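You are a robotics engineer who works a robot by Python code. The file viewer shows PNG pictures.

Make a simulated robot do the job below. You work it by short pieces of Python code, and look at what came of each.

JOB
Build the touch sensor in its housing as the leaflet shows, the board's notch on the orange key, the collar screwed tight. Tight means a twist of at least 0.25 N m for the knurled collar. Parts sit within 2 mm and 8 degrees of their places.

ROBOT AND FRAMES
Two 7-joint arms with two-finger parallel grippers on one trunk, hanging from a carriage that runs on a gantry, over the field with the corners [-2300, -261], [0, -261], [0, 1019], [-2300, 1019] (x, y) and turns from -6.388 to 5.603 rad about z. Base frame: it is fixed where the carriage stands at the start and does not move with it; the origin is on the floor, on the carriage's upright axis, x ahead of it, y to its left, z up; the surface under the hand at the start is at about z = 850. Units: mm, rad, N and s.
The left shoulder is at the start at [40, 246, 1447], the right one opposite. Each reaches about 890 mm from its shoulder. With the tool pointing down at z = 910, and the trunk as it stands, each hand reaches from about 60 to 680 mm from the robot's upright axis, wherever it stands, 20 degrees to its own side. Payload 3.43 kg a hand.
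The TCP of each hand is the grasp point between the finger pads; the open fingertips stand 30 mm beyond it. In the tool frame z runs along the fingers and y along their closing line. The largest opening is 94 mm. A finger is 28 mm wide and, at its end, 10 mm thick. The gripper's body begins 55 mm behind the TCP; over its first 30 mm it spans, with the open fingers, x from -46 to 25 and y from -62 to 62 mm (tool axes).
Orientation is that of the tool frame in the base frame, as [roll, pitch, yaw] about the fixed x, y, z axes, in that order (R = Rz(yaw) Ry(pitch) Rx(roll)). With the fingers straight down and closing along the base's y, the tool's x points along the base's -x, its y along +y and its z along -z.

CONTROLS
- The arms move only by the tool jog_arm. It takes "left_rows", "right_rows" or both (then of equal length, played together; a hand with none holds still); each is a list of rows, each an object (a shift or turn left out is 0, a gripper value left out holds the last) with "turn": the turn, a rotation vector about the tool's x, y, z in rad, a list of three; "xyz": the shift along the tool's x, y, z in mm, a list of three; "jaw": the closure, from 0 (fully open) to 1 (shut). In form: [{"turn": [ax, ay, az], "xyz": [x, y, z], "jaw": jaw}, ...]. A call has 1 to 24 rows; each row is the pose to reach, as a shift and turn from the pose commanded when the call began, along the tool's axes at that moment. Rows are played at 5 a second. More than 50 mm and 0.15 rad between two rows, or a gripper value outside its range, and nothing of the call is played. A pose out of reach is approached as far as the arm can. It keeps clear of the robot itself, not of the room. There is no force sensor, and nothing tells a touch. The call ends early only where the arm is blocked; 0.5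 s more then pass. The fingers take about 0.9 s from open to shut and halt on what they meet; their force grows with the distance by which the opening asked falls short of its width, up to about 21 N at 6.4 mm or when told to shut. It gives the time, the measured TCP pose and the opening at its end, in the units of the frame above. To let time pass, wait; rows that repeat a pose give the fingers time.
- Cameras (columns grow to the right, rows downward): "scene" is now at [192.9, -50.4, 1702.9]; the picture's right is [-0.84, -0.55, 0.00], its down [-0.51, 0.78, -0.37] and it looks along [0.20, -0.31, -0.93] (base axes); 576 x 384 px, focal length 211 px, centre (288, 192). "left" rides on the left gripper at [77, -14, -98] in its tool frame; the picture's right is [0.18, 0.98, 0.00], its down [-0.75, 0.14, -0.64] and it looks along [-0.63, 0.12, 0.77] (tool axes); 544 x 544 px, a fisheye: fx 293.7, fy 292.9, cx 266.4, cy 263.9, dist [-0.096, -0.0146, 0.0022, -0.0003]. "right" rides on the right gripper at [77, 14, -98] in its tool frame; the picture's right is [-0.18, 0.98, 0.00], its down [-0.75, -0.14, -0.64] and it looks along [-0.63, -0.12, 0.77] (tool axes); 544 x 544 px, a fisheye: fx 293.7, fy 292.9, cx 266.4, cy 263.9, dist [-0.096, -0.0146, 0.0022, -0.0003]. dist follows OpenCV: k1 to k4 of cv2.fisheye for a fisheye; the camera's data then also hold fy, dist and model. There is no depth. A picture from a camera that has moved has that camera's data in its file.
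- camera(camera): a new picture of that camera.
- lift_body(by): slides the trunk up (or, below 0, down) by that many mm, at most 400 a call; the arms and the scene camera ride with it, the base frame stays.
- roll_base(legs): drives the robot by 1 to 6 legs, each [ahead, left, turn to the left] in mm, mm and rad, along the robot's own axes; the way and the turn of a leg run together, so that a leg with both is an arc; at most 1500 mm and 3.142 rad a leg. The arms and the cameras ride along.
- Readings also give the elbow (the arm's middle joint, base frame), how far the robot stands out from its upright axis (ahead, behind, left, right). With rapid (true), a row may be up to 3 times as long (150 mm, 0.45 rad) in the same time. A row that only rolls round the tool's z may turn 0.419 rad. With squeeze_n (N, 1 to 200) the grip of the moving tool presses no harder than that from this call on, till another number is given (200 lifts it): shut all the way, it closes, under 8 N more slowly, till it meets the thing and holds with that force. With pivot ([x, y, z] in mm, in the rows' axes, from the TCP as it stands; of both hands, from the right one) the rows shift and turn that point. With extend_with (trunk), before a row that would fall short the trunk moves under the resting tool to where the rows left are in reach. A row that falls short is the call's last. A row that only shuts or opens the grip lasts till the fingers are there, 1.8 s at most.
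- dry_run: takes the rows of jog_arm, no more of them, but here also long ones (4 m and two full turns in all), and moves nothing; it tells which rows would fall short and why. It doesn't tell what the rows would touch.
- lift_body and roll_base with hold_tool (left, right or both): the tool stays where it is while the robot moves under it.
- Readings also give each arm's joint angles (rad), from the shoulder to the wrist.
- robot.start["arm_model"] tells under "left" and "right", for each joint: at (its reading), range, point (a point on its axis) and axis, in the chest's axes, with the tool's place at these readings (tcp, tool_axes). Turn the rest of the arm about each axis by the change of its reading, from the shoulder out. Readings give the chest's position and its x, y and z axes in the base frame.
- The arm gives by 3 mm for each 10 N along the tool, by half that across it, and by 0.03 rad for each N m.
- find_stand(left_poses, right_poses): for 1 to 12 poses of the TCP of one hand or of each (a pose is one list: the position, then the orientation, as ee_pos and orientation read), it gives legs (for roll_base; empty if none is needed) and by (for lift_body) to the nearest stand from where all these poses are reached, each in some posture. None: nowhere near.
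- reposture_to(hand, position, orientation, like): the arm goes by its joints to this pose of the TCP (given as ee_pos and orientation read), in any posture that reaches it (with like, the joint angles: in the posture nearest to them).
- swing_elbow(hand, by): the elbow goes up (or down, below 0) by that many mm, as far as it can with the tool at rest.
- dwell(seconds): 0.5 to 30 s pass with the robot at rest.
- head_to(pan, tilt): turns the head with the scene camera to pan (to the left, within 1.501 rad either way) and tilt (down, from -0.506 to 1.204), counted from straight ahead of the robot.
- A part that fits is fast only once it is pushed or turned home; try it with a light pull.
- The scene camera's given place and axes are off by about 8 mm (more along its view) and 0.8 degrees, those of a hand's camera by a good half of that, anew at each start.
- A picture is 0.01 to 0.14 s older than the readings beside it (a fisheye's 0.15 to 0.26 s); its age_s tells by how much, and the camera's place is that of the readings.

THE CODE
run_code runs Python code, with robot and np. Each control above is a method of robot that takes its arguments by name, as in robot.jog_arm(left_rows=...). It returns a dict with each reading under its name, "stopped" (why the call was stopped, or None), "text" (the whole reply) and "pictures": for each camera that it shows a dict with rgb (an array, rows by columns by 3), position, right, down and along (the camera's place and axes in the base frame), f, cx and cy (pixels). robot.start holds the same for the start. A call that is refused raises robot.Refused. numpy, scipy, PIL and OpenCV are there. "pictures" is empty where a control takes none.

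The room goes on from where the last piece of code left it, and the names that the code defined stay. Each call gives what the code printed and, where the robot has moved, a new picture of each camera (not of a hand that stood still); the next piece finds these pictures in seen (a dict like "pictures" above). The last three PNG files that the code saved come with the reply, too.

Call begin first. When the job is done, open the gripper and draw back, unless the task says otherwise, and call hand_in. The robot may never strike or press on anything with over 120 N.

Request:
begin()

```text
The code runs in /workdir/runs/start0.
time_s: 0.0
left_ee_pos: [317.4, -45.6, 1205.3]
left_orientation: [3.14, 0.0, 3.14]
left_width: 94.1
left_joint angles: [2.201, -0.054, -2.032, 2.058, -0.855, 0.346, -2.623]
left_elbow: [319.1, 199.8, 1635.1]
right_ee_pos: [358.9, -451.5, 1192.9]
right_orientation: [-3.141, 0.0, 3.141]
right_width: 93.9
right_joint angles: [-0.372, 1.88, 0.204, 2.094, -1.269, 0.157, 2.208]
right_elbow: [110.2, -569.2, 1537.5]
trunk travel left (down, up): [-600.0, 181.0]
robot x, y, heading: [2.4, -1.8, -0.001]
stands out: [413.0, 94.0, 311.0, 647.0]
chest position: [-1.9, 0.5, 1446.4]
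chest axes: [[1.0, 0.0, 0.0], [0.0, 1.0, 0.0], [0.0, 0.0, 1.0]]
head pan, tilt: [-0.99, 1.192]
at 0 s; pictures: scene, right, left
```

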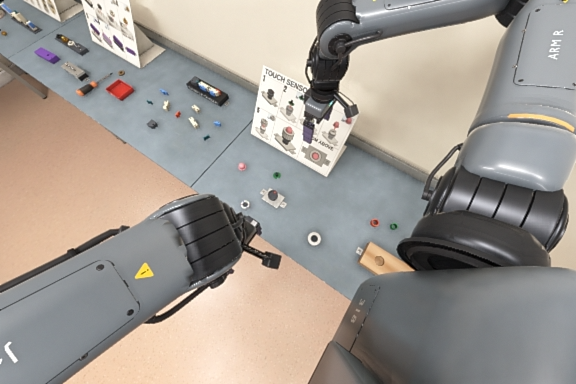

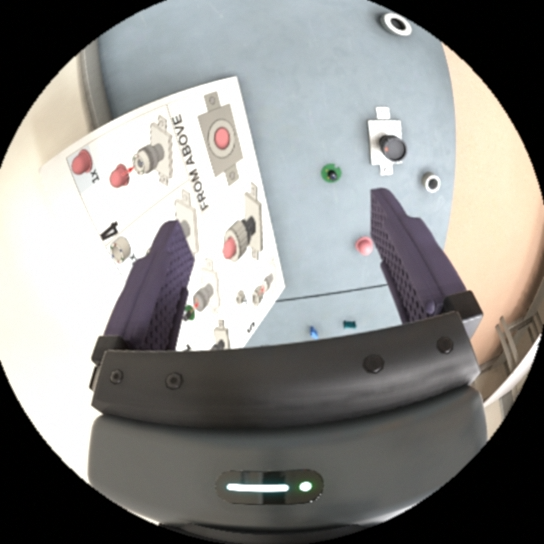

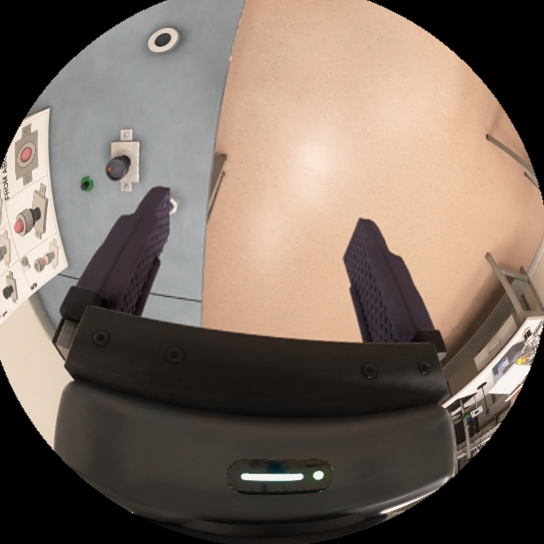

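```python
import numpy as np, cv2, os
from PIL import Image
print(robot.start.keys())
for k,v in robot.start.items():
    if k not in('pictures',): print(k, v)
for k,p in robot.start['pictures'].items():
    print(k,{a:(b if a!='rgb' else b.shape) for a,b in p.items()})
def save(name,rgb,box=None,s=3):
    im=Image.fromarray(rgb)
    if box: im=im.crop(box)
    im=im.resize((int(im.width*s),int(im.height*s)),Image.LANCZOS); im.save(name)
P=robot.start['pictures']
save('a.png',P['scene']['rgb'],(200,50,440,290),4)
save('b.png',P['right']['rgb'],(40,40,300,360),4)
print(os.listdir('.'))
```

```text
dict_keys(['stopped', 'text', 'time_s', 'left_ee_pos', 'left_orientation', 'left_width', 'left_joint angles', 'left_elbow', 'right_ee_pos', 'right_orientation', 'right_width', 'right_joint angles', 'right_elbow', 'trunk travel left (down, up)', 'robot x, y, heading', 'stands out', 'chest position', 'chest axes', 'head pan, tilt', 'pictures', 'arm_model'])
stopped None
text time_s: 0.0
left_ee_pos: [317.4, -45.6, 1205.3]
left_orientation: [3.14, 0.0, 3.14]
left_width: 94.1
left_joint angles: [2.201, -0.054, -2.032, 2.058, -0.855, 0.346, -2.623]
left_elbow: [319.1, 199.8, 1635.1]
right_ee_pos: [358.9, -451.5, 1192.9]
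right_orientation: [-3.141, 0.0, 3.141]
right_width: 93.9
right_joint angles: [-0.372, 1.88, 0.204, 2.094, -1.269, 0.157, 2.208]
right_elbow: [110.2, -569.2, 1537.5]
trunk travel left (down, up): [-600.0, 181.0]
robot x, y, heading: [2.4, -1.8, -0.001]
stands out: [413.0, 94.0, 311.0, 647.0]
chest position: [-1.9, 0.5, 1446.4]
chest axes: [[1.0, 0.0, 0.0], [0.0, 1.0, 0.0], [0.0, 0.0, 1.0]]
head pan, tilt: [-0.99, 1.192]
time_s 0.0
left_ee_pos [317.4, -45.6, 1205.3]
left_orientation [3.14, 0.0, 3.14]
left_width 94.1
left_joint angles [2.201, -0.054, -2.032, 2.058, -0.855, 0.346, -2.623]
left_elbow [319.1, 199.8, 1635.1]
right_ee_pos [358.9, -451.5, 1192.9]
right_orientation [-3.141, 0.0, 3.141]
right_width 93.9
right_joint angles [-0.372, 1.88, 0.204, 2.094, -1.269, 0.157, 2.208]
right_elbow [110.2, -569.2, 1537.5]
trunk travel left (down, up) [-600.0, 181.0]
robot x, y, heading [2.4, -1.8, -0.001]
stands out [413.0, 94.0, 311.0, 647.0]
chest position [-1.9, 0.5, 1446.4]
chest axes [[1.0, 0.0, 0.0], [0.0, 1.0, 0.0], [0.0, 0.0, 1.0]]
head pan, tilt [-0.99, 1.192]
arm_model {'left': {'at': [2.20086, -0.05428, -2.03121, 2.05792, -0.85434, 0.34558, -2.62288], 'range': [[-1.15192, 2.96706], [-0.40143, 2.56563], [-2.56563, 2.56563], [0.03491, 2.51327], [-1.46608, 1.46608], [-2.00713, 2.00713], [-3.00197, 3.00197]], 'point': [[40.0, 173.2, 0.0], [40.0, 246.2, 0.0], [122.0, 240.7, 59.8], [320.3, 199.8, 187.2], [294.6, -31.3, 22.9], [317.6, -44.4, -50.6], [317.6, -44.4, -105.6]], 'axis': [[0.0, -1.0, 0.0], [-0.5892, 0.0, 0.808], [-0.8068, 0.0543, -0.5883], [0.5473, 0.4437, -0.7096], [-0.8171, 0.4666, -0.3385], [0.4959, 0.8684, 0.0], [0.0002, -0.0001, 1.0]], 'slides': [False, False, False, False, False, False, False], 'tcp': [317.6, -44.4, -240.6], 'tool_axes': [[-1.0, 0.0001, 0.0002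], [0.0001, 1.0, 0.0001], [-0.0002, 0.0001, -1.0]]}, 'right': {'at': [-0.37228, 1.87972, 0.20438, 2.09474, -1.26851, 0.15778, 2.20819], 'range': [[-1.15192, 2.96706], [-0.40143, 2.56563], [-2.56563, 2.56563], [0.03491, 2.51327], [-1.46608, 1.46608], [-2.00713, 2.00713], [-3.00197, 3.00197]], 'point': [[40.0, -173.2, 0.0], [40.0, -246.2, 0.0], [51.2, -343.0, 28.8], [108.2, -567.0, 90.5], [351.7, -441.8, 12.2], [359.0, -451.7, -65.0], [359.0, -451.7, -120.0]], 'axis': [[0.0, -1.0, 0.0], [-0.9315, 0.0, 0.3637], [0.1106, -0.9526, 0.2833], [0.1501, 0.2978, 0.9428], [0.5873, -0.7939, 0.1573], [0.8039, 0.5947, 0.0], [0.0001, -0.0001, -1.0]], 'slides': [False, False, False, False, False, False, False], 'tcp': [359.0, -451.7, -255.0], 'tool_axes': [[-1.0, 0.0004, -0.0001], [0.0004, 1.0, -0.0001], [0.0001, -0.0001, -1.0]]}}
scene {'position': array([ 192.9,  -50.4, 1702.9]), 'right': array([-0.8361, -0.5486,  0.    ]), 'down': array([-0.5097,  0.7768, -0.3698]), 'along': array([ 0.2029, -0.3092, -0.9291]), 'f': 210.9, 'cx': 288.0, 'cy': 192.0, 'age_s': 0.048, 'rgb': (384, 576, 3)}
right {'position': array([ 283.3, -437.3, 1291.4]), 'right': array([ 1.846e-01,  9.828e-01, -3.000e-04]), 'down': array([ 0.7542, -0.1415,  0.6413]), 'along': array([ 0.6302, -0.1186, -0.7673]), 'f': 293.7, 'cx': 266.4, 'cy': 263.9, 'fy': 292.9, 'dist': array([-0.096 , -0.0146,  0.0022, -0.0003]), 'model': 'fisheye', 'age_s': 0.214, 'rgb': (544, 544, 3)}
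left {'position': array([ 240.3,  -58.6, 1305.5]), 'right': array([-0.1835,  0.983 ,  0.001 ]), 'down': array([0.7543, 0.1402, 0.6414]), 'along': array([ 0.6304,  0.1185, -0.7672]), 'f': 293.7, 'cx': 266.4, 'cy': 263.9, 'fy': 292.9, 'dist': array([-0.096 , -0.0146,  0.0022, -0.0003]), 'model': 'fisheye', 'age_s': 0.167, 'rgb': (544, 544, 3)}
['now.json', '.link', '.new', 'a.png', '.mark', '.shown', 'printed.txt', 'pics', 'b.png']
at 0 s; pictures: a.png, b.png
```

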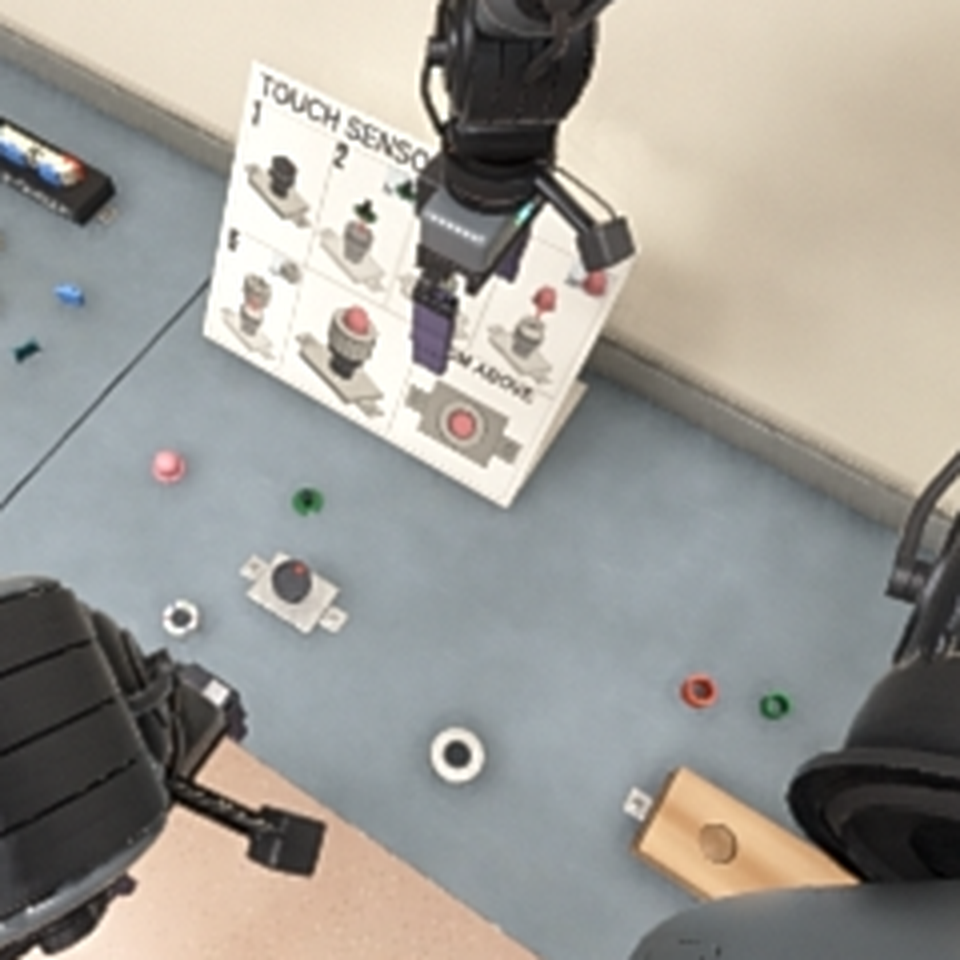

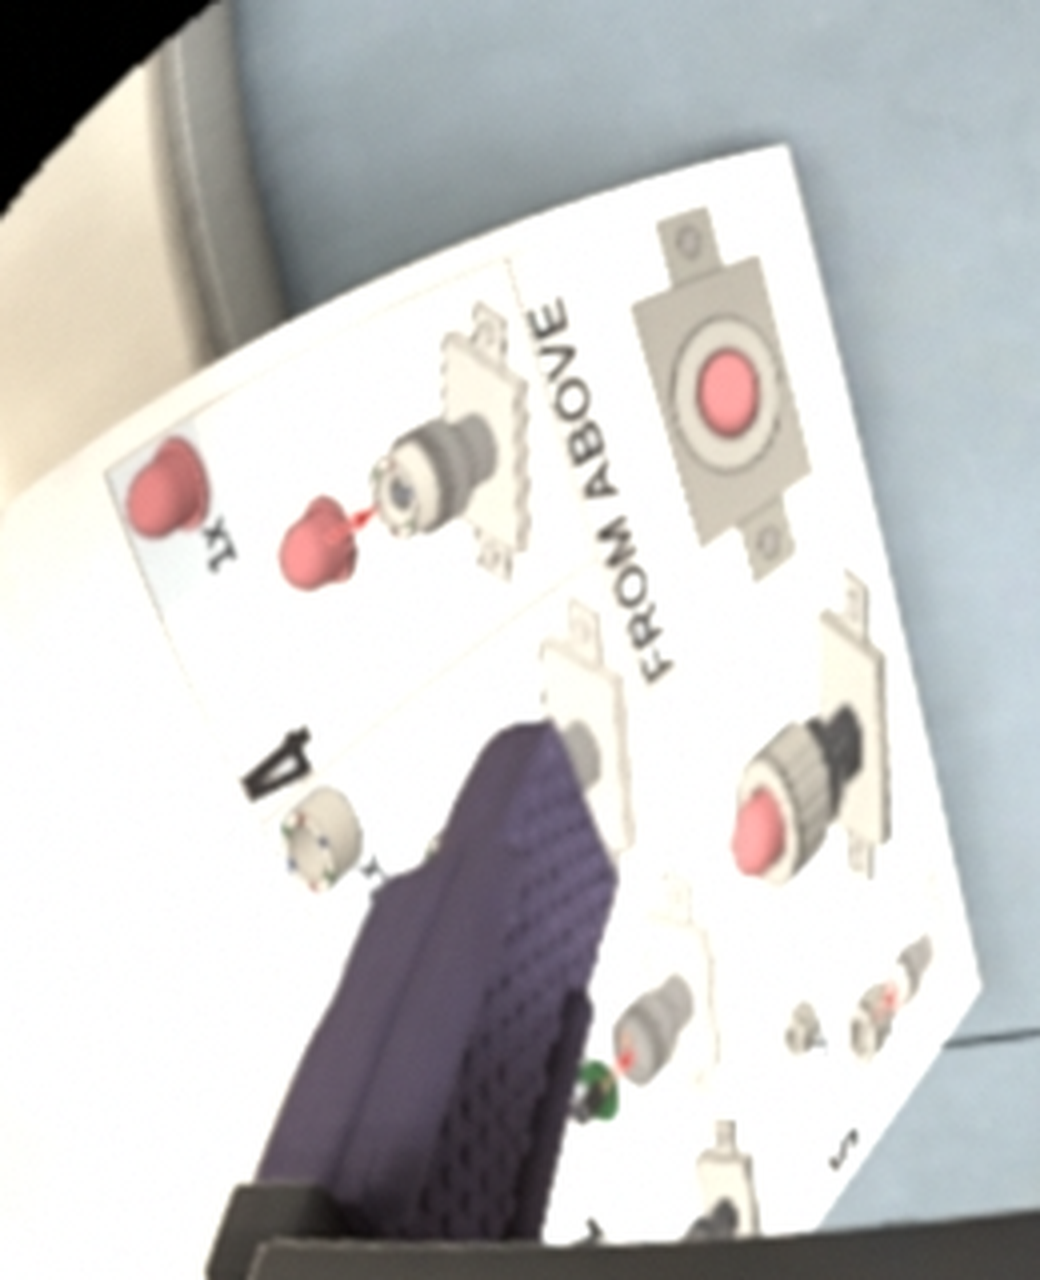

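```python
from scipy.spatial.transform import Rotation as Rot
def ray(p,u,v):
    if p.get('model')=='fisheye':
        K=np.array([[p['f'],0,p['cx']],[0,p['fy'],p['cy']],[0,0,1.]])
        xd=(u-p['cx'])/p['f']; yd=(v-p['cy'])/p['fy']; rd=np.hypot(xd,yd)
        k=p['dist']; th=rd
        for _ in range(20):
            f=th*(1+k[0]*th**2+k[1]*th**4+k[2]*th**6+k[3]*th**8)-rd
            df=1+3*k[0]*th**2+5*k[1]*th**4+7*k[2]*th**6+9*k[3]*th**8
            th-=f/df
        s=np.sin(th)/max(rd,1e-9); d=np.array([xd*s,yd*s,np.cos(th)])
    else:
        d=np.array([(u-p['cx'])/p['f'],(v-p['cy'])/p['f'],1.])
    w=d[0]*p['right']+d[1]*p['down']+d[2]*p['along']
    return np.array(p['position'],float), w/np.linalg.norm(w)
def onz(p,u,v,z):
    o,d=ray(p,u,v); return o+d*(z-o[2])/d[2]
def proj(p,X):
    X=np.asarray(X,float); d=X-p['position']
    x=d@p['right']; y=d@p['down']; z=d@p['along']
    if p.get('model')=='fisheye':
        r=np.hypot(x,y); th=np.arctan2(r,z); k=p['dist']
        td=th*(1+k[0]*th**2+k[1]*th**4+k[2]*th**6+k[3]*th**8)
        s=td/np.maximum(r,1e-9)
        return np.stack([p['cx']+p['f']*x*s,p['cy']+p['fy']*y*s],-1)
    return np.stack([p['cx']+p['f']*x/z,p['cy']+p['f']*y/z],-1)
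def tri(obs):
    A=np.zeros((3,3)); b=np.zeros(3); R=[]
    for p,u,v in obs:
        o,d=ray(p,u,v); M=np.eye(3)-np.outer(d,d); A+=M; b+=M@o; R.append((o,M))
    X=np.linalg.solve(A,b)
    return X,[round(float(np.linalg.norm(M@(X-o))),2) for o,M in R]
np.set_printoptions(precision=2,suppress=True,linewidth=150)
S,Rr,L=P['scene'],P['right'],P['left']
for n,o in dict(housing=[(S,273,195),(Rr,393,149),(L,117,169)],board=[(S,277,175),(Rr,331,173),(L,87,184)],collar=[(S,314,239),(Rr,396,24),(L,163,40)],ring=[(S,245,204),(Rr,431,182)],gel=[(S,242,166),(Rr,365,245)],leafBR=[(S,327,176),(Rr,237,76)],leafBL=[(S,251,133),(Rr,285,287)]).items():
    print(n,*tri(o))
print(onz(S,375,223,850),onz(S,393,226,850))
```

```text
housing [ 416.49 -272.68  901.75] [4.68, 3.16, 1.69]
board [ 464.81 -368.21  866.26] [4.54, 2.03, 2.93]
collar [ 187.42 -219.71  879.8 ] [6.69, 2.42, 5.06]
ring [ 492.2  -183.48  877.38] [0.1, 0.1]
gel [ 610.23 -316.13  879.92] [0.07, 0.07]
leafBR [ 278.4  -480.14  875.73] [5.83, 5.83]
leafBL [ 678.9  -475.27  887.51] [0.06, 0.06]
[   4.77 -415.79  850.  ] [ -62.04 -444.71  850.  ]
at 0 s; pictures: none, as the robot has not moved
```

```python
last=dict(robot.start)
def upd(r):
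    global last
    last=r
    if r.get('stopped'): print('STOPPED:',r['stopped'])
    return r
def pose(h):
    return np.array(last[h+'_ee_pos'],float), Rot.from_euler('xyz',last[h+'_orientation'])
def Rdown(yaw=0.,tilt=0.,side=0.):
    # yaw: heading of the camera's look (tool -x) in base; tilt: fingers swing toward that heading
    return Rot.from_euler('z',yaw)*Rot.from_matrix(np.diag([-1.,1,-1]))*Rot.from_euler('y',-tilt)*Rot.from_euler('x',side)
CMD={h:pose(h) for h in('left','right')}
def rows_to(h,p,R,step=40,astep=0.13,jaw=None,frm=None):
    p0,R0=frm or CMD[h]
    d=R0.inv().apply(np.array(p,float)-p0); rv=(R0.inv()*R).as_rotvec()
    n=max(1,int(np.ceil(max(np.linalg.norm(d)/step,np.linalg.norm(rv)/astep))))
    rows=[]
    for i in range(1,n+1):
        r={'xyz':[float(x) for x in d*i/n],'turn':[float(x) for x in rv*i/n]}
        if jaw is not None: r['jaw']=float(jaw)
        rows.append(r)
    return rows
def go(h,p=None,R=None,step=40,astep=0.13,jaw=None,quiet=False,**kw):
    p=CMD[h][0] if p is None else np.array(p,float); R=CMD[h][1] if R is None else R
    while True:
        rows=rows_to(h,p,R,step,astep,jaw); part=rows[:24]
        r=upd(robot.jog_arm(**{h+'_rows':part},**kw))
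        p0,R0=CMD[h]
        CMD[h]=(p0+R0.apply(part[-1]['xyz']),R0*Rot.from_rotvec(part[-1]['turn']))
        if r['stopped']:
            CMD[h]=pose(h); break
        if len(rows)<=24: break
    pm,Rm=pose(h)
    if not quiet: print(h,'at',pm,'err',pm-p,'rot err',np.round((Rm*R.inv()).as_rotvec(),3).tolist(),'w',last[h+'_width'],'q',last[h+'_joint angles'],'t',last['time_s'])
    return r
def dry(h,p,R):
    r=robot.dry_run(**{h+'_rows':rows_to(h,p,R,150,0.4)}); print(r['text'])
print(Rdown(-np.pi/2,0.3).as_matrix())
dry('left',[300,100,1205],Rdown(0))
dry('right',[440,-260,1150],Rdown(-np.pi/2,0.3))
```

```text
[[-0.    1.    0.  ]
 [ 0.96  0.   -0.3 ]
 [-0.3   0.   -0.96]]
every row is in reach
right hand would fall short: row 2, 3, 4 (row 2: joint 7 at its end (1 is at the shoulder); short by 33.0 mm and 0.262 rad; another posture of the arm reaches the last pose; with extend_with the robot looks for a place from which the rows are in reach)
at 0 s; pictures: scene
```

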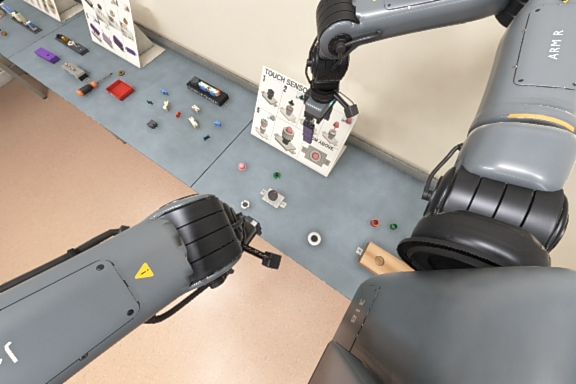

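```python
for uv in [(360,147),(400,168),(230,92),(200,195),(330,287)]: print(uv,onz(S,*uv,860))
dry('left',[470,-230,1120],Rdown(-np.pi/2,0.35))
dry('right',[200,-400,1200],Rdown(0))
print(robot.find_stand(right_poses=[[416,-273,900,np.pi,0,np.pi],[610,-316,880,np.pi,0,np.pi],[187,-220,880,np.pi,0,np.pi]])['text'])
```

```text
(360, 147) [ 218.89 -706.95  860.  ]
(400, 168) [  18.89 -705.07  860.  ]
(230, 92) [ 947.19 -639.34  860.  ]
(200, 195) [ 684.12 -112.86  860.  ]
(330, 287) [  44.27 -103.13  860.  ]
left hand would fall short: row 2, 3, 4 (row 2: the arm would meet the robot's body; short by 42.0 mm and 0.279 rad; another posture of the arm reaches the last pose; with extend_with the robot looks for a place from which the rows are in reach)
right hand would fall short: row 2 (row 2: joint 4 at its end (1 is at the shoulder); short by 46.0 mm and 0.0 rad; the last pose is in reach with the trunk moved by 100.0 mm; with extend_with the robot looks for a place from which the rows are in reach)
legs: [[0.0, 0.0, 0.524]]
by: -100.0
at 0 s; pictures: scene
```

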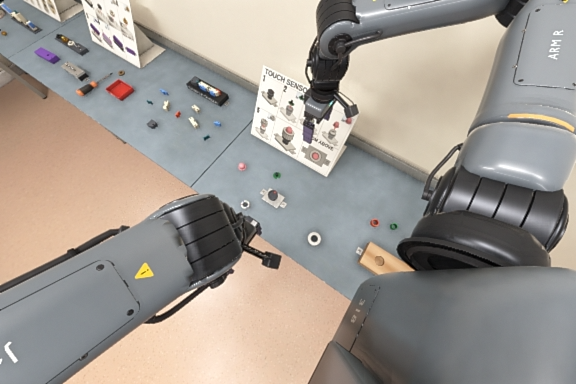

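```python
dry('left',[360,230,1205],Rdown(0))
r=go('left',[360,230,1205],Rdown(0))
dry('right',[370,-250,1205],Rdown(0))
r=go('right',[370,-250,1205],Rdown(0))
print(r['text'])
```

```text
left hand would fall short: row 2 (row 2: joint 3, 7 at its end (1 is at the shoulder); short by 62.0 mm and 0.0 rad; another posture of the arm reaches the last pose; with extend_with the robot looks for a place from which the rows are in reach)
left at [ 349.7  168.4 1205.4] err [-10.3 -61.6   0.4] rot err [0.002, -0.0, -0.002] w 94.1 q [2.473, 0.351, -2.562, 2.354, -0.625, 0.264, -3.018] t 1.9
every row is in reach
right at [ 368.9 -250.1 1202.6] err [-1.1 -0.1 -2.4] rot err [-0.002, -0.001, -0.002] w 93.9 q [-0.787, 2.382, 0.674, 2.304, -1.002, 0.213, 2.929] t 3.5
time_s: 3.5
left_ee_pos: [349.8, 168.0, 1205.3]
left_orientation: [3.14, 0.0, 3.14]
left_width: 94.1
left_joint angles: [2.471, 0.351, -2.56, 2.354, -0.627, 0.264, -3.016]
left_elbow: [260.1, 348.8, 1687.7]
right_ee_pos: [368.9, -250.1, 1202.6]
right_orientation: [-3.14, 0.001, 3.14]
right_width: 93.9
right_joint angles: [-0.787, 2.382, 0.674, 2.304, -1.002, 0.213, 2.929]
right_elbow: [237.2, -466.7, 1613.5]
right joints allow a turn about the tool's z of: [0.0, -5.934]
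trunk travel left (down, up): [-600.0, 181.0]
robot x, y, heading: [2.4, -1.8, -0.001]
stands out: [415.0, 94.0, 422.0, 546.0]
chest position: [-1.9, 0.3, 1446.4]
chest axes: [[1.0, -0.0001, -0.0001], [0.0001, 1.0, -0.0002], [0.0001, 0.0002, 1.0]]
head pan, tilt: [-0.99, 1.192]
at 3 s; pictures: scene, right, left
```

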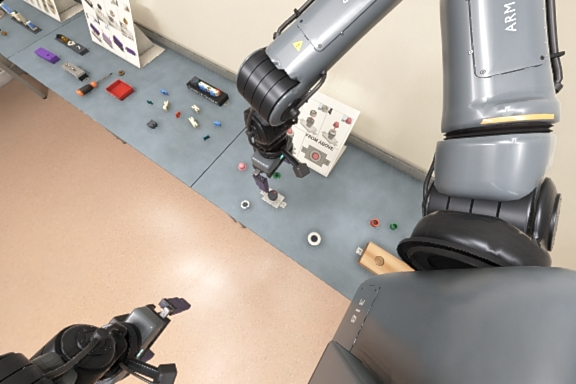

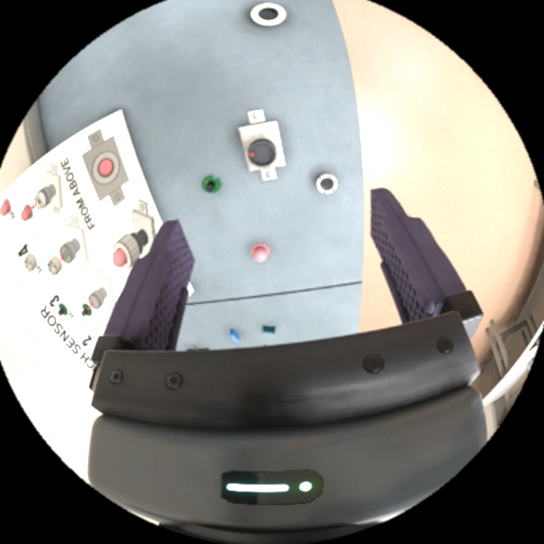

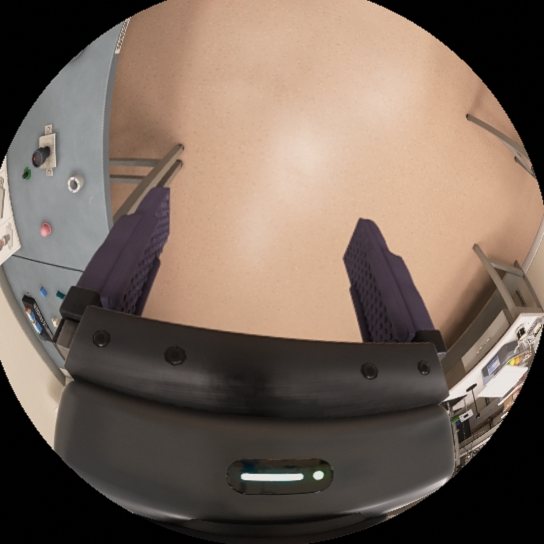

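```python
from scipy.optimize import least_squares
AM=robot.start['arm_model']
def fk(h,q,allp=False):
    m=AM[h]; R=np.eye(3); t=np.zeros(3); pts=[]
    for i in range(7):
        a=np.array(m['axis'][i]); a=a/np.linalg.norm(a); p=np.array(m['point'][i])
        pts.append(R@p+t)
        Ri=Rot.from_rotvec(a*(q[i]-m['at'][i])).as_matrix()
        t=t+R@(p-Ri@p); R=R@Ri
    T=np.array(m['tool_axes']).T
    if allp: return R@np.array(m['tcp'])+t, R@T, pts
    return R@np.array(m['tcp'])+t, R@T
def chest():
    return np.array(last['chest position']),np.array(last['chest axes']).T
for h in('left','right'):
    p,R=fk(h,last[h+'_joint angles']); c,C=chest(); print(c+C@p,last[h+'_ee_pos'])
def ik(h,p,R,q0=None,ch=None,n=12,w=2.0):
    c,C=ch or chest(); pc=C.T@(np.array(p,float)-c); Rc=C.T@R.as_matrix()
    rg=np.array(AM[h]['range']); mid=rg.mean(1); half=(rg[:,1]-rg[:,0])/2
    def f(q):
        pp,RR=fk(h,q)
        return np.r_[pp-pc,200*Rot.from_matrix(RR@Rc.T).as_rotvec(),w*((q-mid)/half)**3]
    out=[]; rs=np.random.RandomState(0)
    for i in range(n):
        s=np.clip(q0,rg[:,0]+1e-3,rg[:,1]-1e-3) if (q0 is not None and i==0) else mid+half*rs.uniform(-.8,.8,7)
        r=least_squares(f,s,bounds=(rg[:,0],rg[:,1]),max_nfev=60)
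        if np.linalg.norm(r.fun[:6])<1.5 and not any(np.abs(r.x-o[1]).max()<0.15 for o in out):
            out.append((float(np.min(half-np.abs(r.x-mid))),r.x,c+C@fk(h,r.x,True)[2][3]))
    return sorted(out,key=lambda o:-o[0])
def chs(x,y,hd,z): return (np.array([x,y,z],float),Rot.from_euler('z',hd).as_matrix())
for hd in (0,-0.6):
  for h in('left','right'):
    for yaw in (0,-1.57):
        print(hd,h,yaw)
        for o in ik(h,[416,-273,950],Rdown(yaw),ch=chs(0,0,hd,1346),n=5): print('   ',round(o[0],2),o[1],o[2])
```

```text
[ 348.12  168.46 1205.27] [349.8, 168.0, 1205.3]
[ 367.88 -250.22 1202.86] [368.9, -250.1, 1202.6]
0 left 0
0 left -1.57
0 right 0
0 right -1.57
    0.32 [ 1.59  0.88 -2.03  1.93 -1.15 -0.14 -2.13] [ 276.8  -490.33 1336.94]
    0.0 [-1.15  2.55  0.48  1.98 -0.67  0.03 -1.94] [ 315.2  -423.74 1438.21]
-0.6 left 0
    0.29 [ 1.67  0.02 -2.18  1.39 -0.98  0.21 -2.72] [ 441.93  -25.83 1363.3 ]
-0.6 left -1.57
    0.33 [ 1.57  0.07 -2.01  1.35 -1.14  0.1   1.9 ] [ 451.01  -13.73 1333.16]
    0.08 [ 0.43 -0.12 -0.61  1.48  0.44 -1.93 -0.78] [ 272.72   41.71 1052.17]
-0.6 right 0
    0.3 [ 1.55  0.03 -1.98  1.29 -1.17  0.09  2.26] [ 184.54 -401.63 1325.46]
    0.09 [ 0.44 -0.15 -0.63  1.44  0.45 -1.92 -0.39] [  69.47 -262.7  1056.86]
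-0.6 right -1.57
    0.4 [ 1.62 -0.   -2.11  1.33 -1.06  0.17 -2.38] [ 189.86 -393.78 1347.6 ]
    0.09 [ 0.45 -0.15 -0.64  1.44  0.46 -1.92  1.17] [  69.76 -263.39 1057.13]
at 3 s; pictures: none, as the robot has not moved
```

```python
r=upd(robot.roll_base(legs=[[0,0,-0.6]]))
r=upd(robot.lift_body(by=-60))
print(r['text'])
CMD={h:pose(h) for h in('left','right')}
for yaw,t,pp in [(-1.57,0.6,[470,-230,1060]),(-1.57,0.3,[470,-260,1060]),(-1.57,0.9,[470,-230,1060])]:
    print(yaw,t)
    for o in ik('left',pp,Rdown(yaw,t),n=8): print('   ',round(o[0],2),o[1],o[2])
```

```text
time_s: 6.6
left_ee_pos: [384.8, -55.2, 1146.9]
left_orientation: [-3.141, 0.0, 2.548]
left_width: 94.1
left_joint angles: [2.473, 0.351, -2.562, 2.354, -0.625, 0.265, -3.018]
left_elbow: [411.0, 141.3, 1625.9]
right_ee_pos: [166.0, -414.8, 1144.0]
right_orientation: [-3.14, -0.001, 2.549]
right_width: 93.9
right_joint angles: [-0.787, 2.379, 0.674, 2.306, -1.002, 0.213, 2.923]
right_elbow: [-64.6, -521.5, 1555.0]
trunk travel left (down, up): [-540.0, 241.0]
robot x, y, heading: [-3.5, -2.4, -0.593]
stands out: [416.0, 94.0, 422.0, 547.0]
chest position: [0.8, 0.3, 1387.1]
chest axes: [[0.8294, -0.5587, 0.0002], [0.5587, 0.8294, 0.0], [-0.0001, 0.0001, 1.0]]
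head pan, tilt: [-0.99, 1.192]
-1.57 0.6
    0.58 [ 1.25  0.73 -1.48  1.84 -0.89 -0.29  1.52] [ 500.49  204.09 1303.02]
-1.57 0.3
    0.44 [ 1.59  0.42 -1.83  1.61 -1.03 -0.05  1.77] [ 500.     93.4  1385.35]
    0.11 [ 0.41 -0.14 -0.41  1.66  0.64 -1.9  -1.13] [ 270.9    43.02 1092.95]
-1.57 0.9
    0.62 [ 0.57  0.7  -0.76  1.89 -0.84 -0.39  1.03] [ 421.46  256.77 1168.64]
    0.61 [ 0.78  0.81 -1.07  1.91 -0.66 -0.31  1.14] [ 454.27  265.53 1217.21]
at 7 s; pictures: scene, right, left
```

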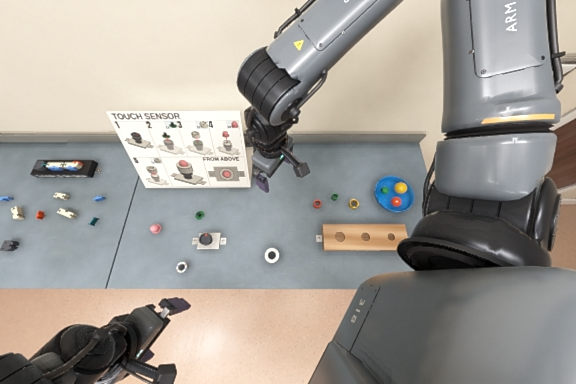

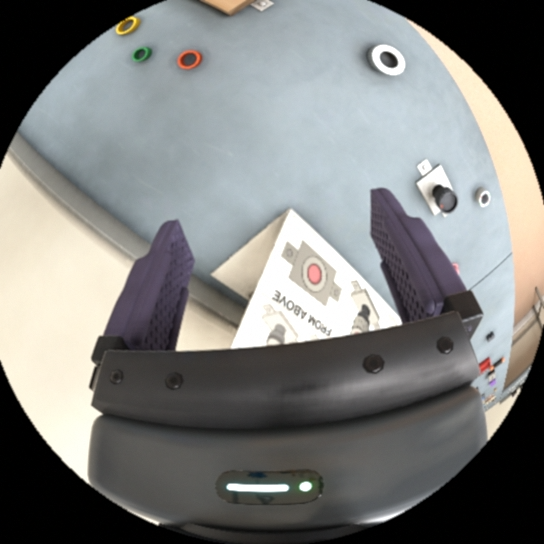

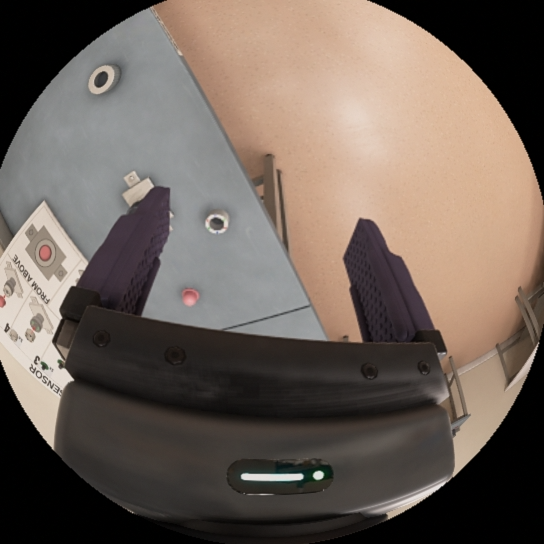

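```python
def repost(h,p,R,like=None):
    kw={} if like is None else {'like':[float(x) for x in like]}
    r=upd(robot.reposture_to(hand=h,position=[float(x) for x in p],orientation=[float(x) for x in R.as_euler('xyz')],**kw))
    CMD[h]=(np.array(p,float),R) if not r['stopped'] else pose(h)
    print(h,last[h+'_ee_pos'],last[h+'_orientation'],last[h+'_joint angles'],last[h+'_elbow'],last['time_s'])
    return r
R1=Rdown(-1.57,0.7)
o=ik('left',[470,-120,1130],R1,q0=[1.25,.73,-1.48,1.84,-.89,-.29,1.52],n=2); print(o)
r=repost('left',[470,-120,1130],R1,o[0][1])
dry('left',[480,-360,1100],R1)
```

```text
[(0.31454122488013336, array([ 1.21,  1.14, -1.33,  2.2 , -0.88, -0.17,  1.51]), array([ 469.85,  337.03, 1334.36]))]
left [470.0, -119.4, 1129.9] [-3.138, 0.703, 1.573] [1.143, 1.136, -1.262, 2.19, -0.892, -0.175, 1.489] [465.8, 339.5, 1327.3] 12.3
every row is in reach
at 12 s; pictures: scene, left
```

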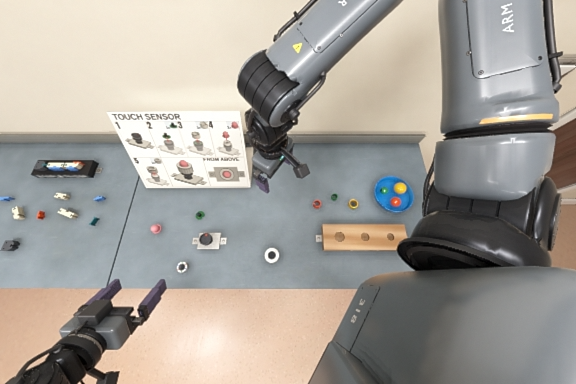

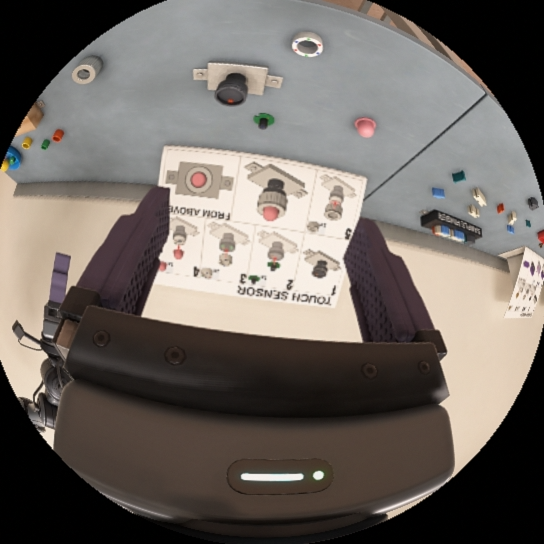

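```python
L1=seen['left']
r=go('left',[490,-380,1095],Rdown(-1.57,0.85))
L2=robot.camera(camera='left')['pictures']['left']
def rect(p,O,U,V,W,H,s=3,interp=cv2.INTER_CUBIC):
    # orthographic picture of plane: O top-left, U right, V down (unit), W,H mm, s px/mm
    uu,vv=np.meshgrid((np.arange(int(W*s))+.5)/s,(np.arange(int(H*s))+.5)/s)
    X=np.array(O,float)+uu[...,None]*np.array(U,float)+vv[...,None]*np.array(V,float)
    m=proj(p,X).astype(np.float32)
    return cv2.remap(p['rgb'],m[...,0],m[...,1],interp)
save('a.png',L2['rgb'][::-1,::-1].copy(),None,2)
```

```text
left at [ 492.7 -379.7 1093. ] err [ 2.7  0.3 -2. ] rot err [0.002, 0.0, 0.004] w 94.1 q [1.183, 0.421, -1.339, 1.447, -0.709, -0.244, 1.307] t 14.1
at 14 s; pictures: scene, left, a.png
```

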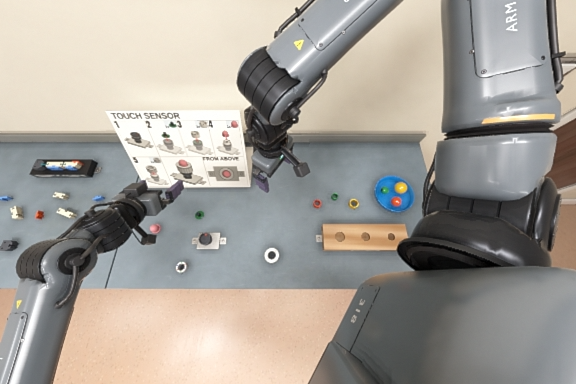

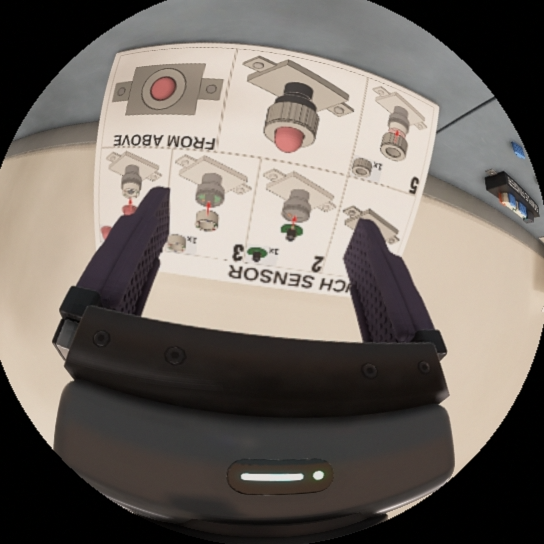

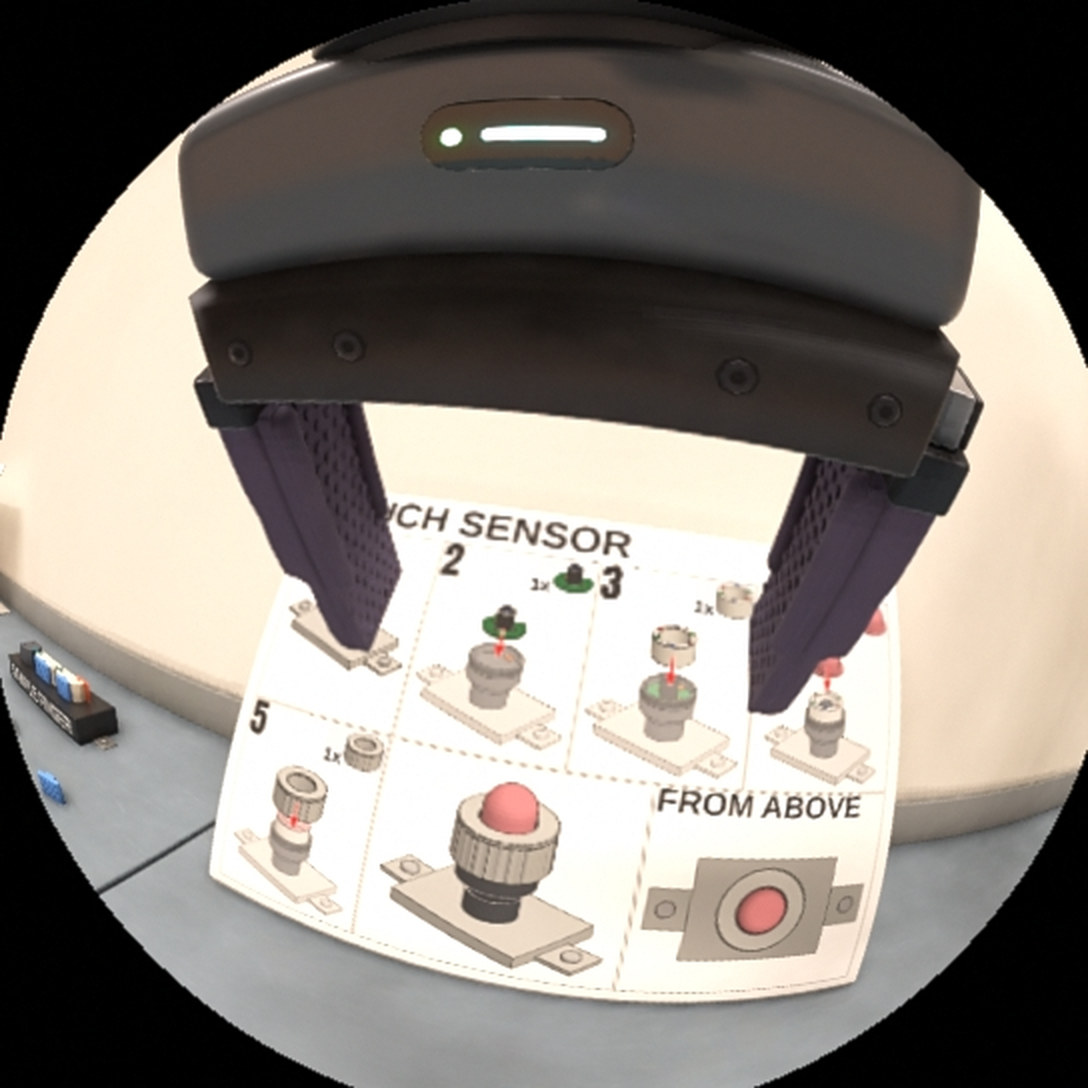

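```python
BR,e=tri([(L1,163,146),(L2,115,52)]); print(BR,e)
BL,e=tri([(L1,367,177),(L2,440,105)]); print(BL,e)
T3,e=tri([(L1,244,280),(L2,238,252)]); print(T3,e)
T2,e=tri([(L1,289,286),(L2,317,264)]); print(T2,e)
Sx=seen['scene']
TL,e=tri([(L1,333,308),(Sx,106,111)]); print(TL,e)
```

```text
[ 279.15 -485.27  859.35] [2.1, 2.1]
[ 697.5  -475.12  859.03] [1.19, 1.19]
[ 488.56 -689.26 1075.98] [1.48, 1.48]
[ 585.83 -616.13 1082.25] [2.61, 2.61]
[ 699.46 -638.61 1119.42] [0.83, 0.83]
at 14 s; pictures: none, as the robot has not moved
```

```python
V=np.array([0,0.517,-0.856]); N=np.array([0,0.856,0.517]); Ux=np.array([-1.,0,0]); TL0=np.array([699,-638,1119.])
Rl=Rdown(-1.57,1.0)
pics=[]
for a,b in [(170,50),(310,50)]:
    p=TL0+Ux*a+V*b+N*85
    go('left',p,Rl); robot.dwell(seconds=0.5)
    pics.append(robot.camera(camera='left')['pictures']['left'])
Image.fromarray(rect(pics[0],TL0+V*20,Ux,V,260,190,5)).save('a.png')
Image.fromarray(rect(pics[1],TL0+V*20+Ux*170,Ux,V,260,190,5)).save('b.png')
```

```text
left at [ 529.9 -537.3 1121.5] err [0.9  2.09 1.36] rot err [0.002, 0.004, 0.004] w 94.1 q [1.326, -0.161, -1.384, 0.449, -0.55, 0.161, 1.091] t 15.6
left at [ 389.6 -538.6 1118.5] err [ 0.6   0.79 -1.64] rot err [0.002, 0.002, 0.005] w 94.1 q [1.211, -0.023, -1.4, 1.093, -0.494, -0.297, 1.283] t 17.4
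at 18 s; pictures: scene, left, a.png, b.png
```

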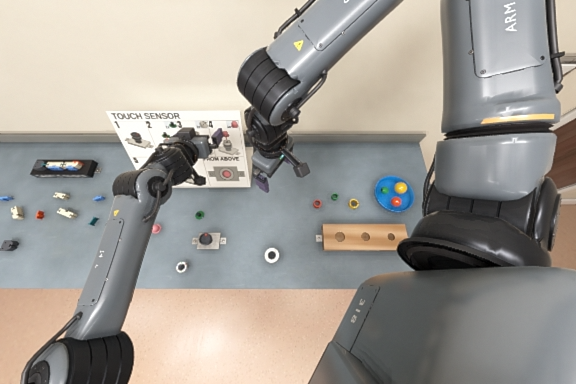

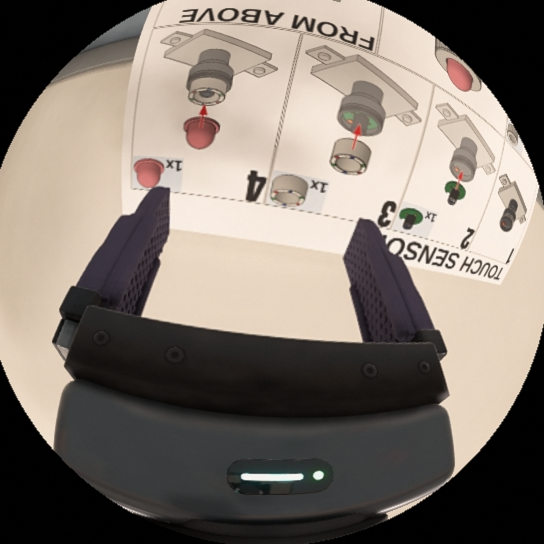

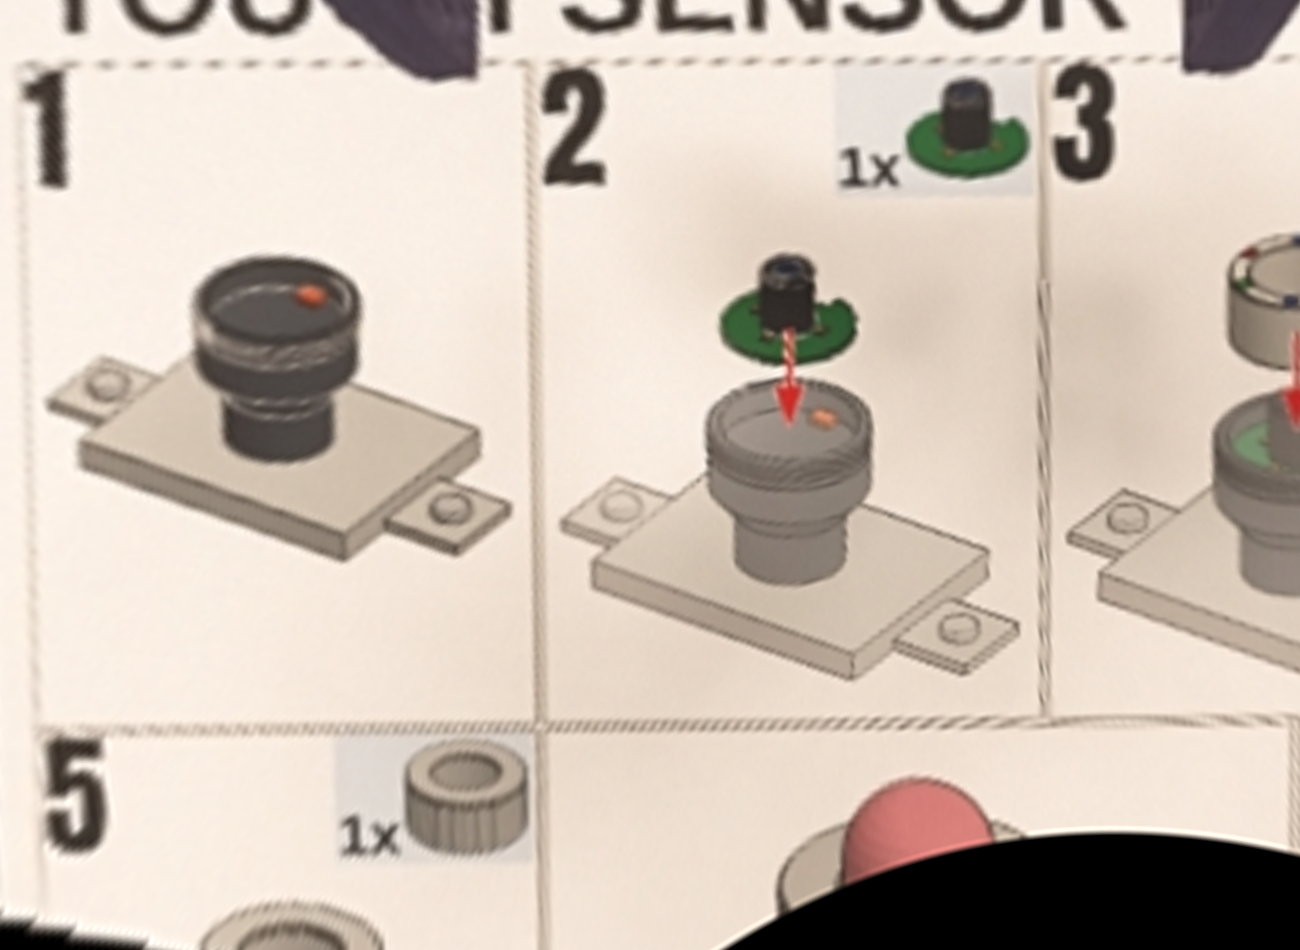

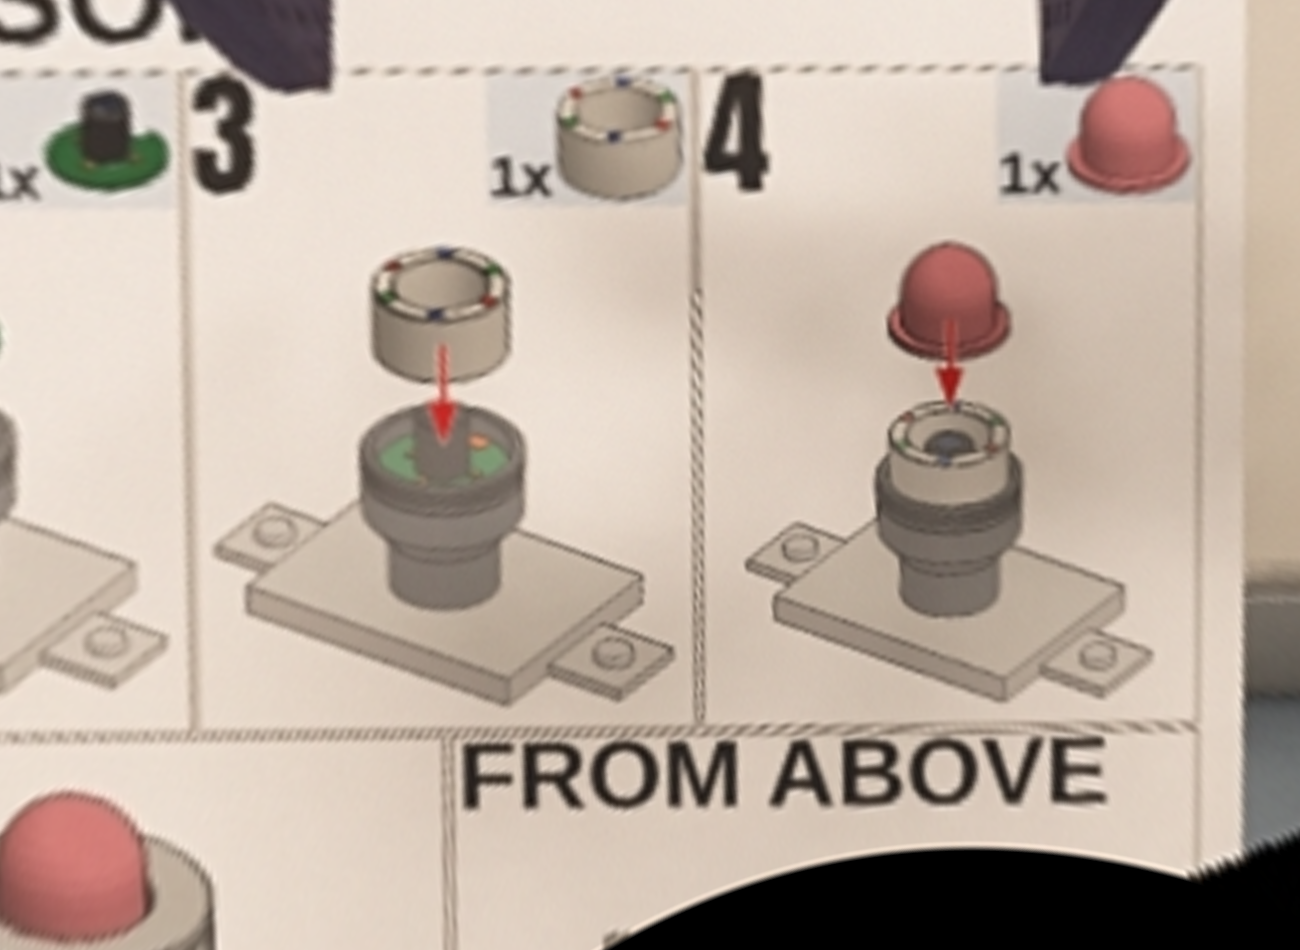

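```python
p=TL0+Ux*140+V*150+N*110
go('left',p,Rl); robot.dwell(seconds=0.5)
pp=robot.camera(camera='left')['pictures']['left']
Image.fromarray(rect(pp,TL0+V*155,Ux,V,280,160,5)).save('a.png')
```

```text
left at [ 559.1 -467.1 1048.5] err [ 0.1  -0.81  1.03] rot err [0.001, 0.004, 0.001] w 94.1 q [1.194, 0.101, -1.433, 0.754, -0.45, 0.129, 1.093] t 19.4
at 20 s; pictures: scene, left, a.png
```

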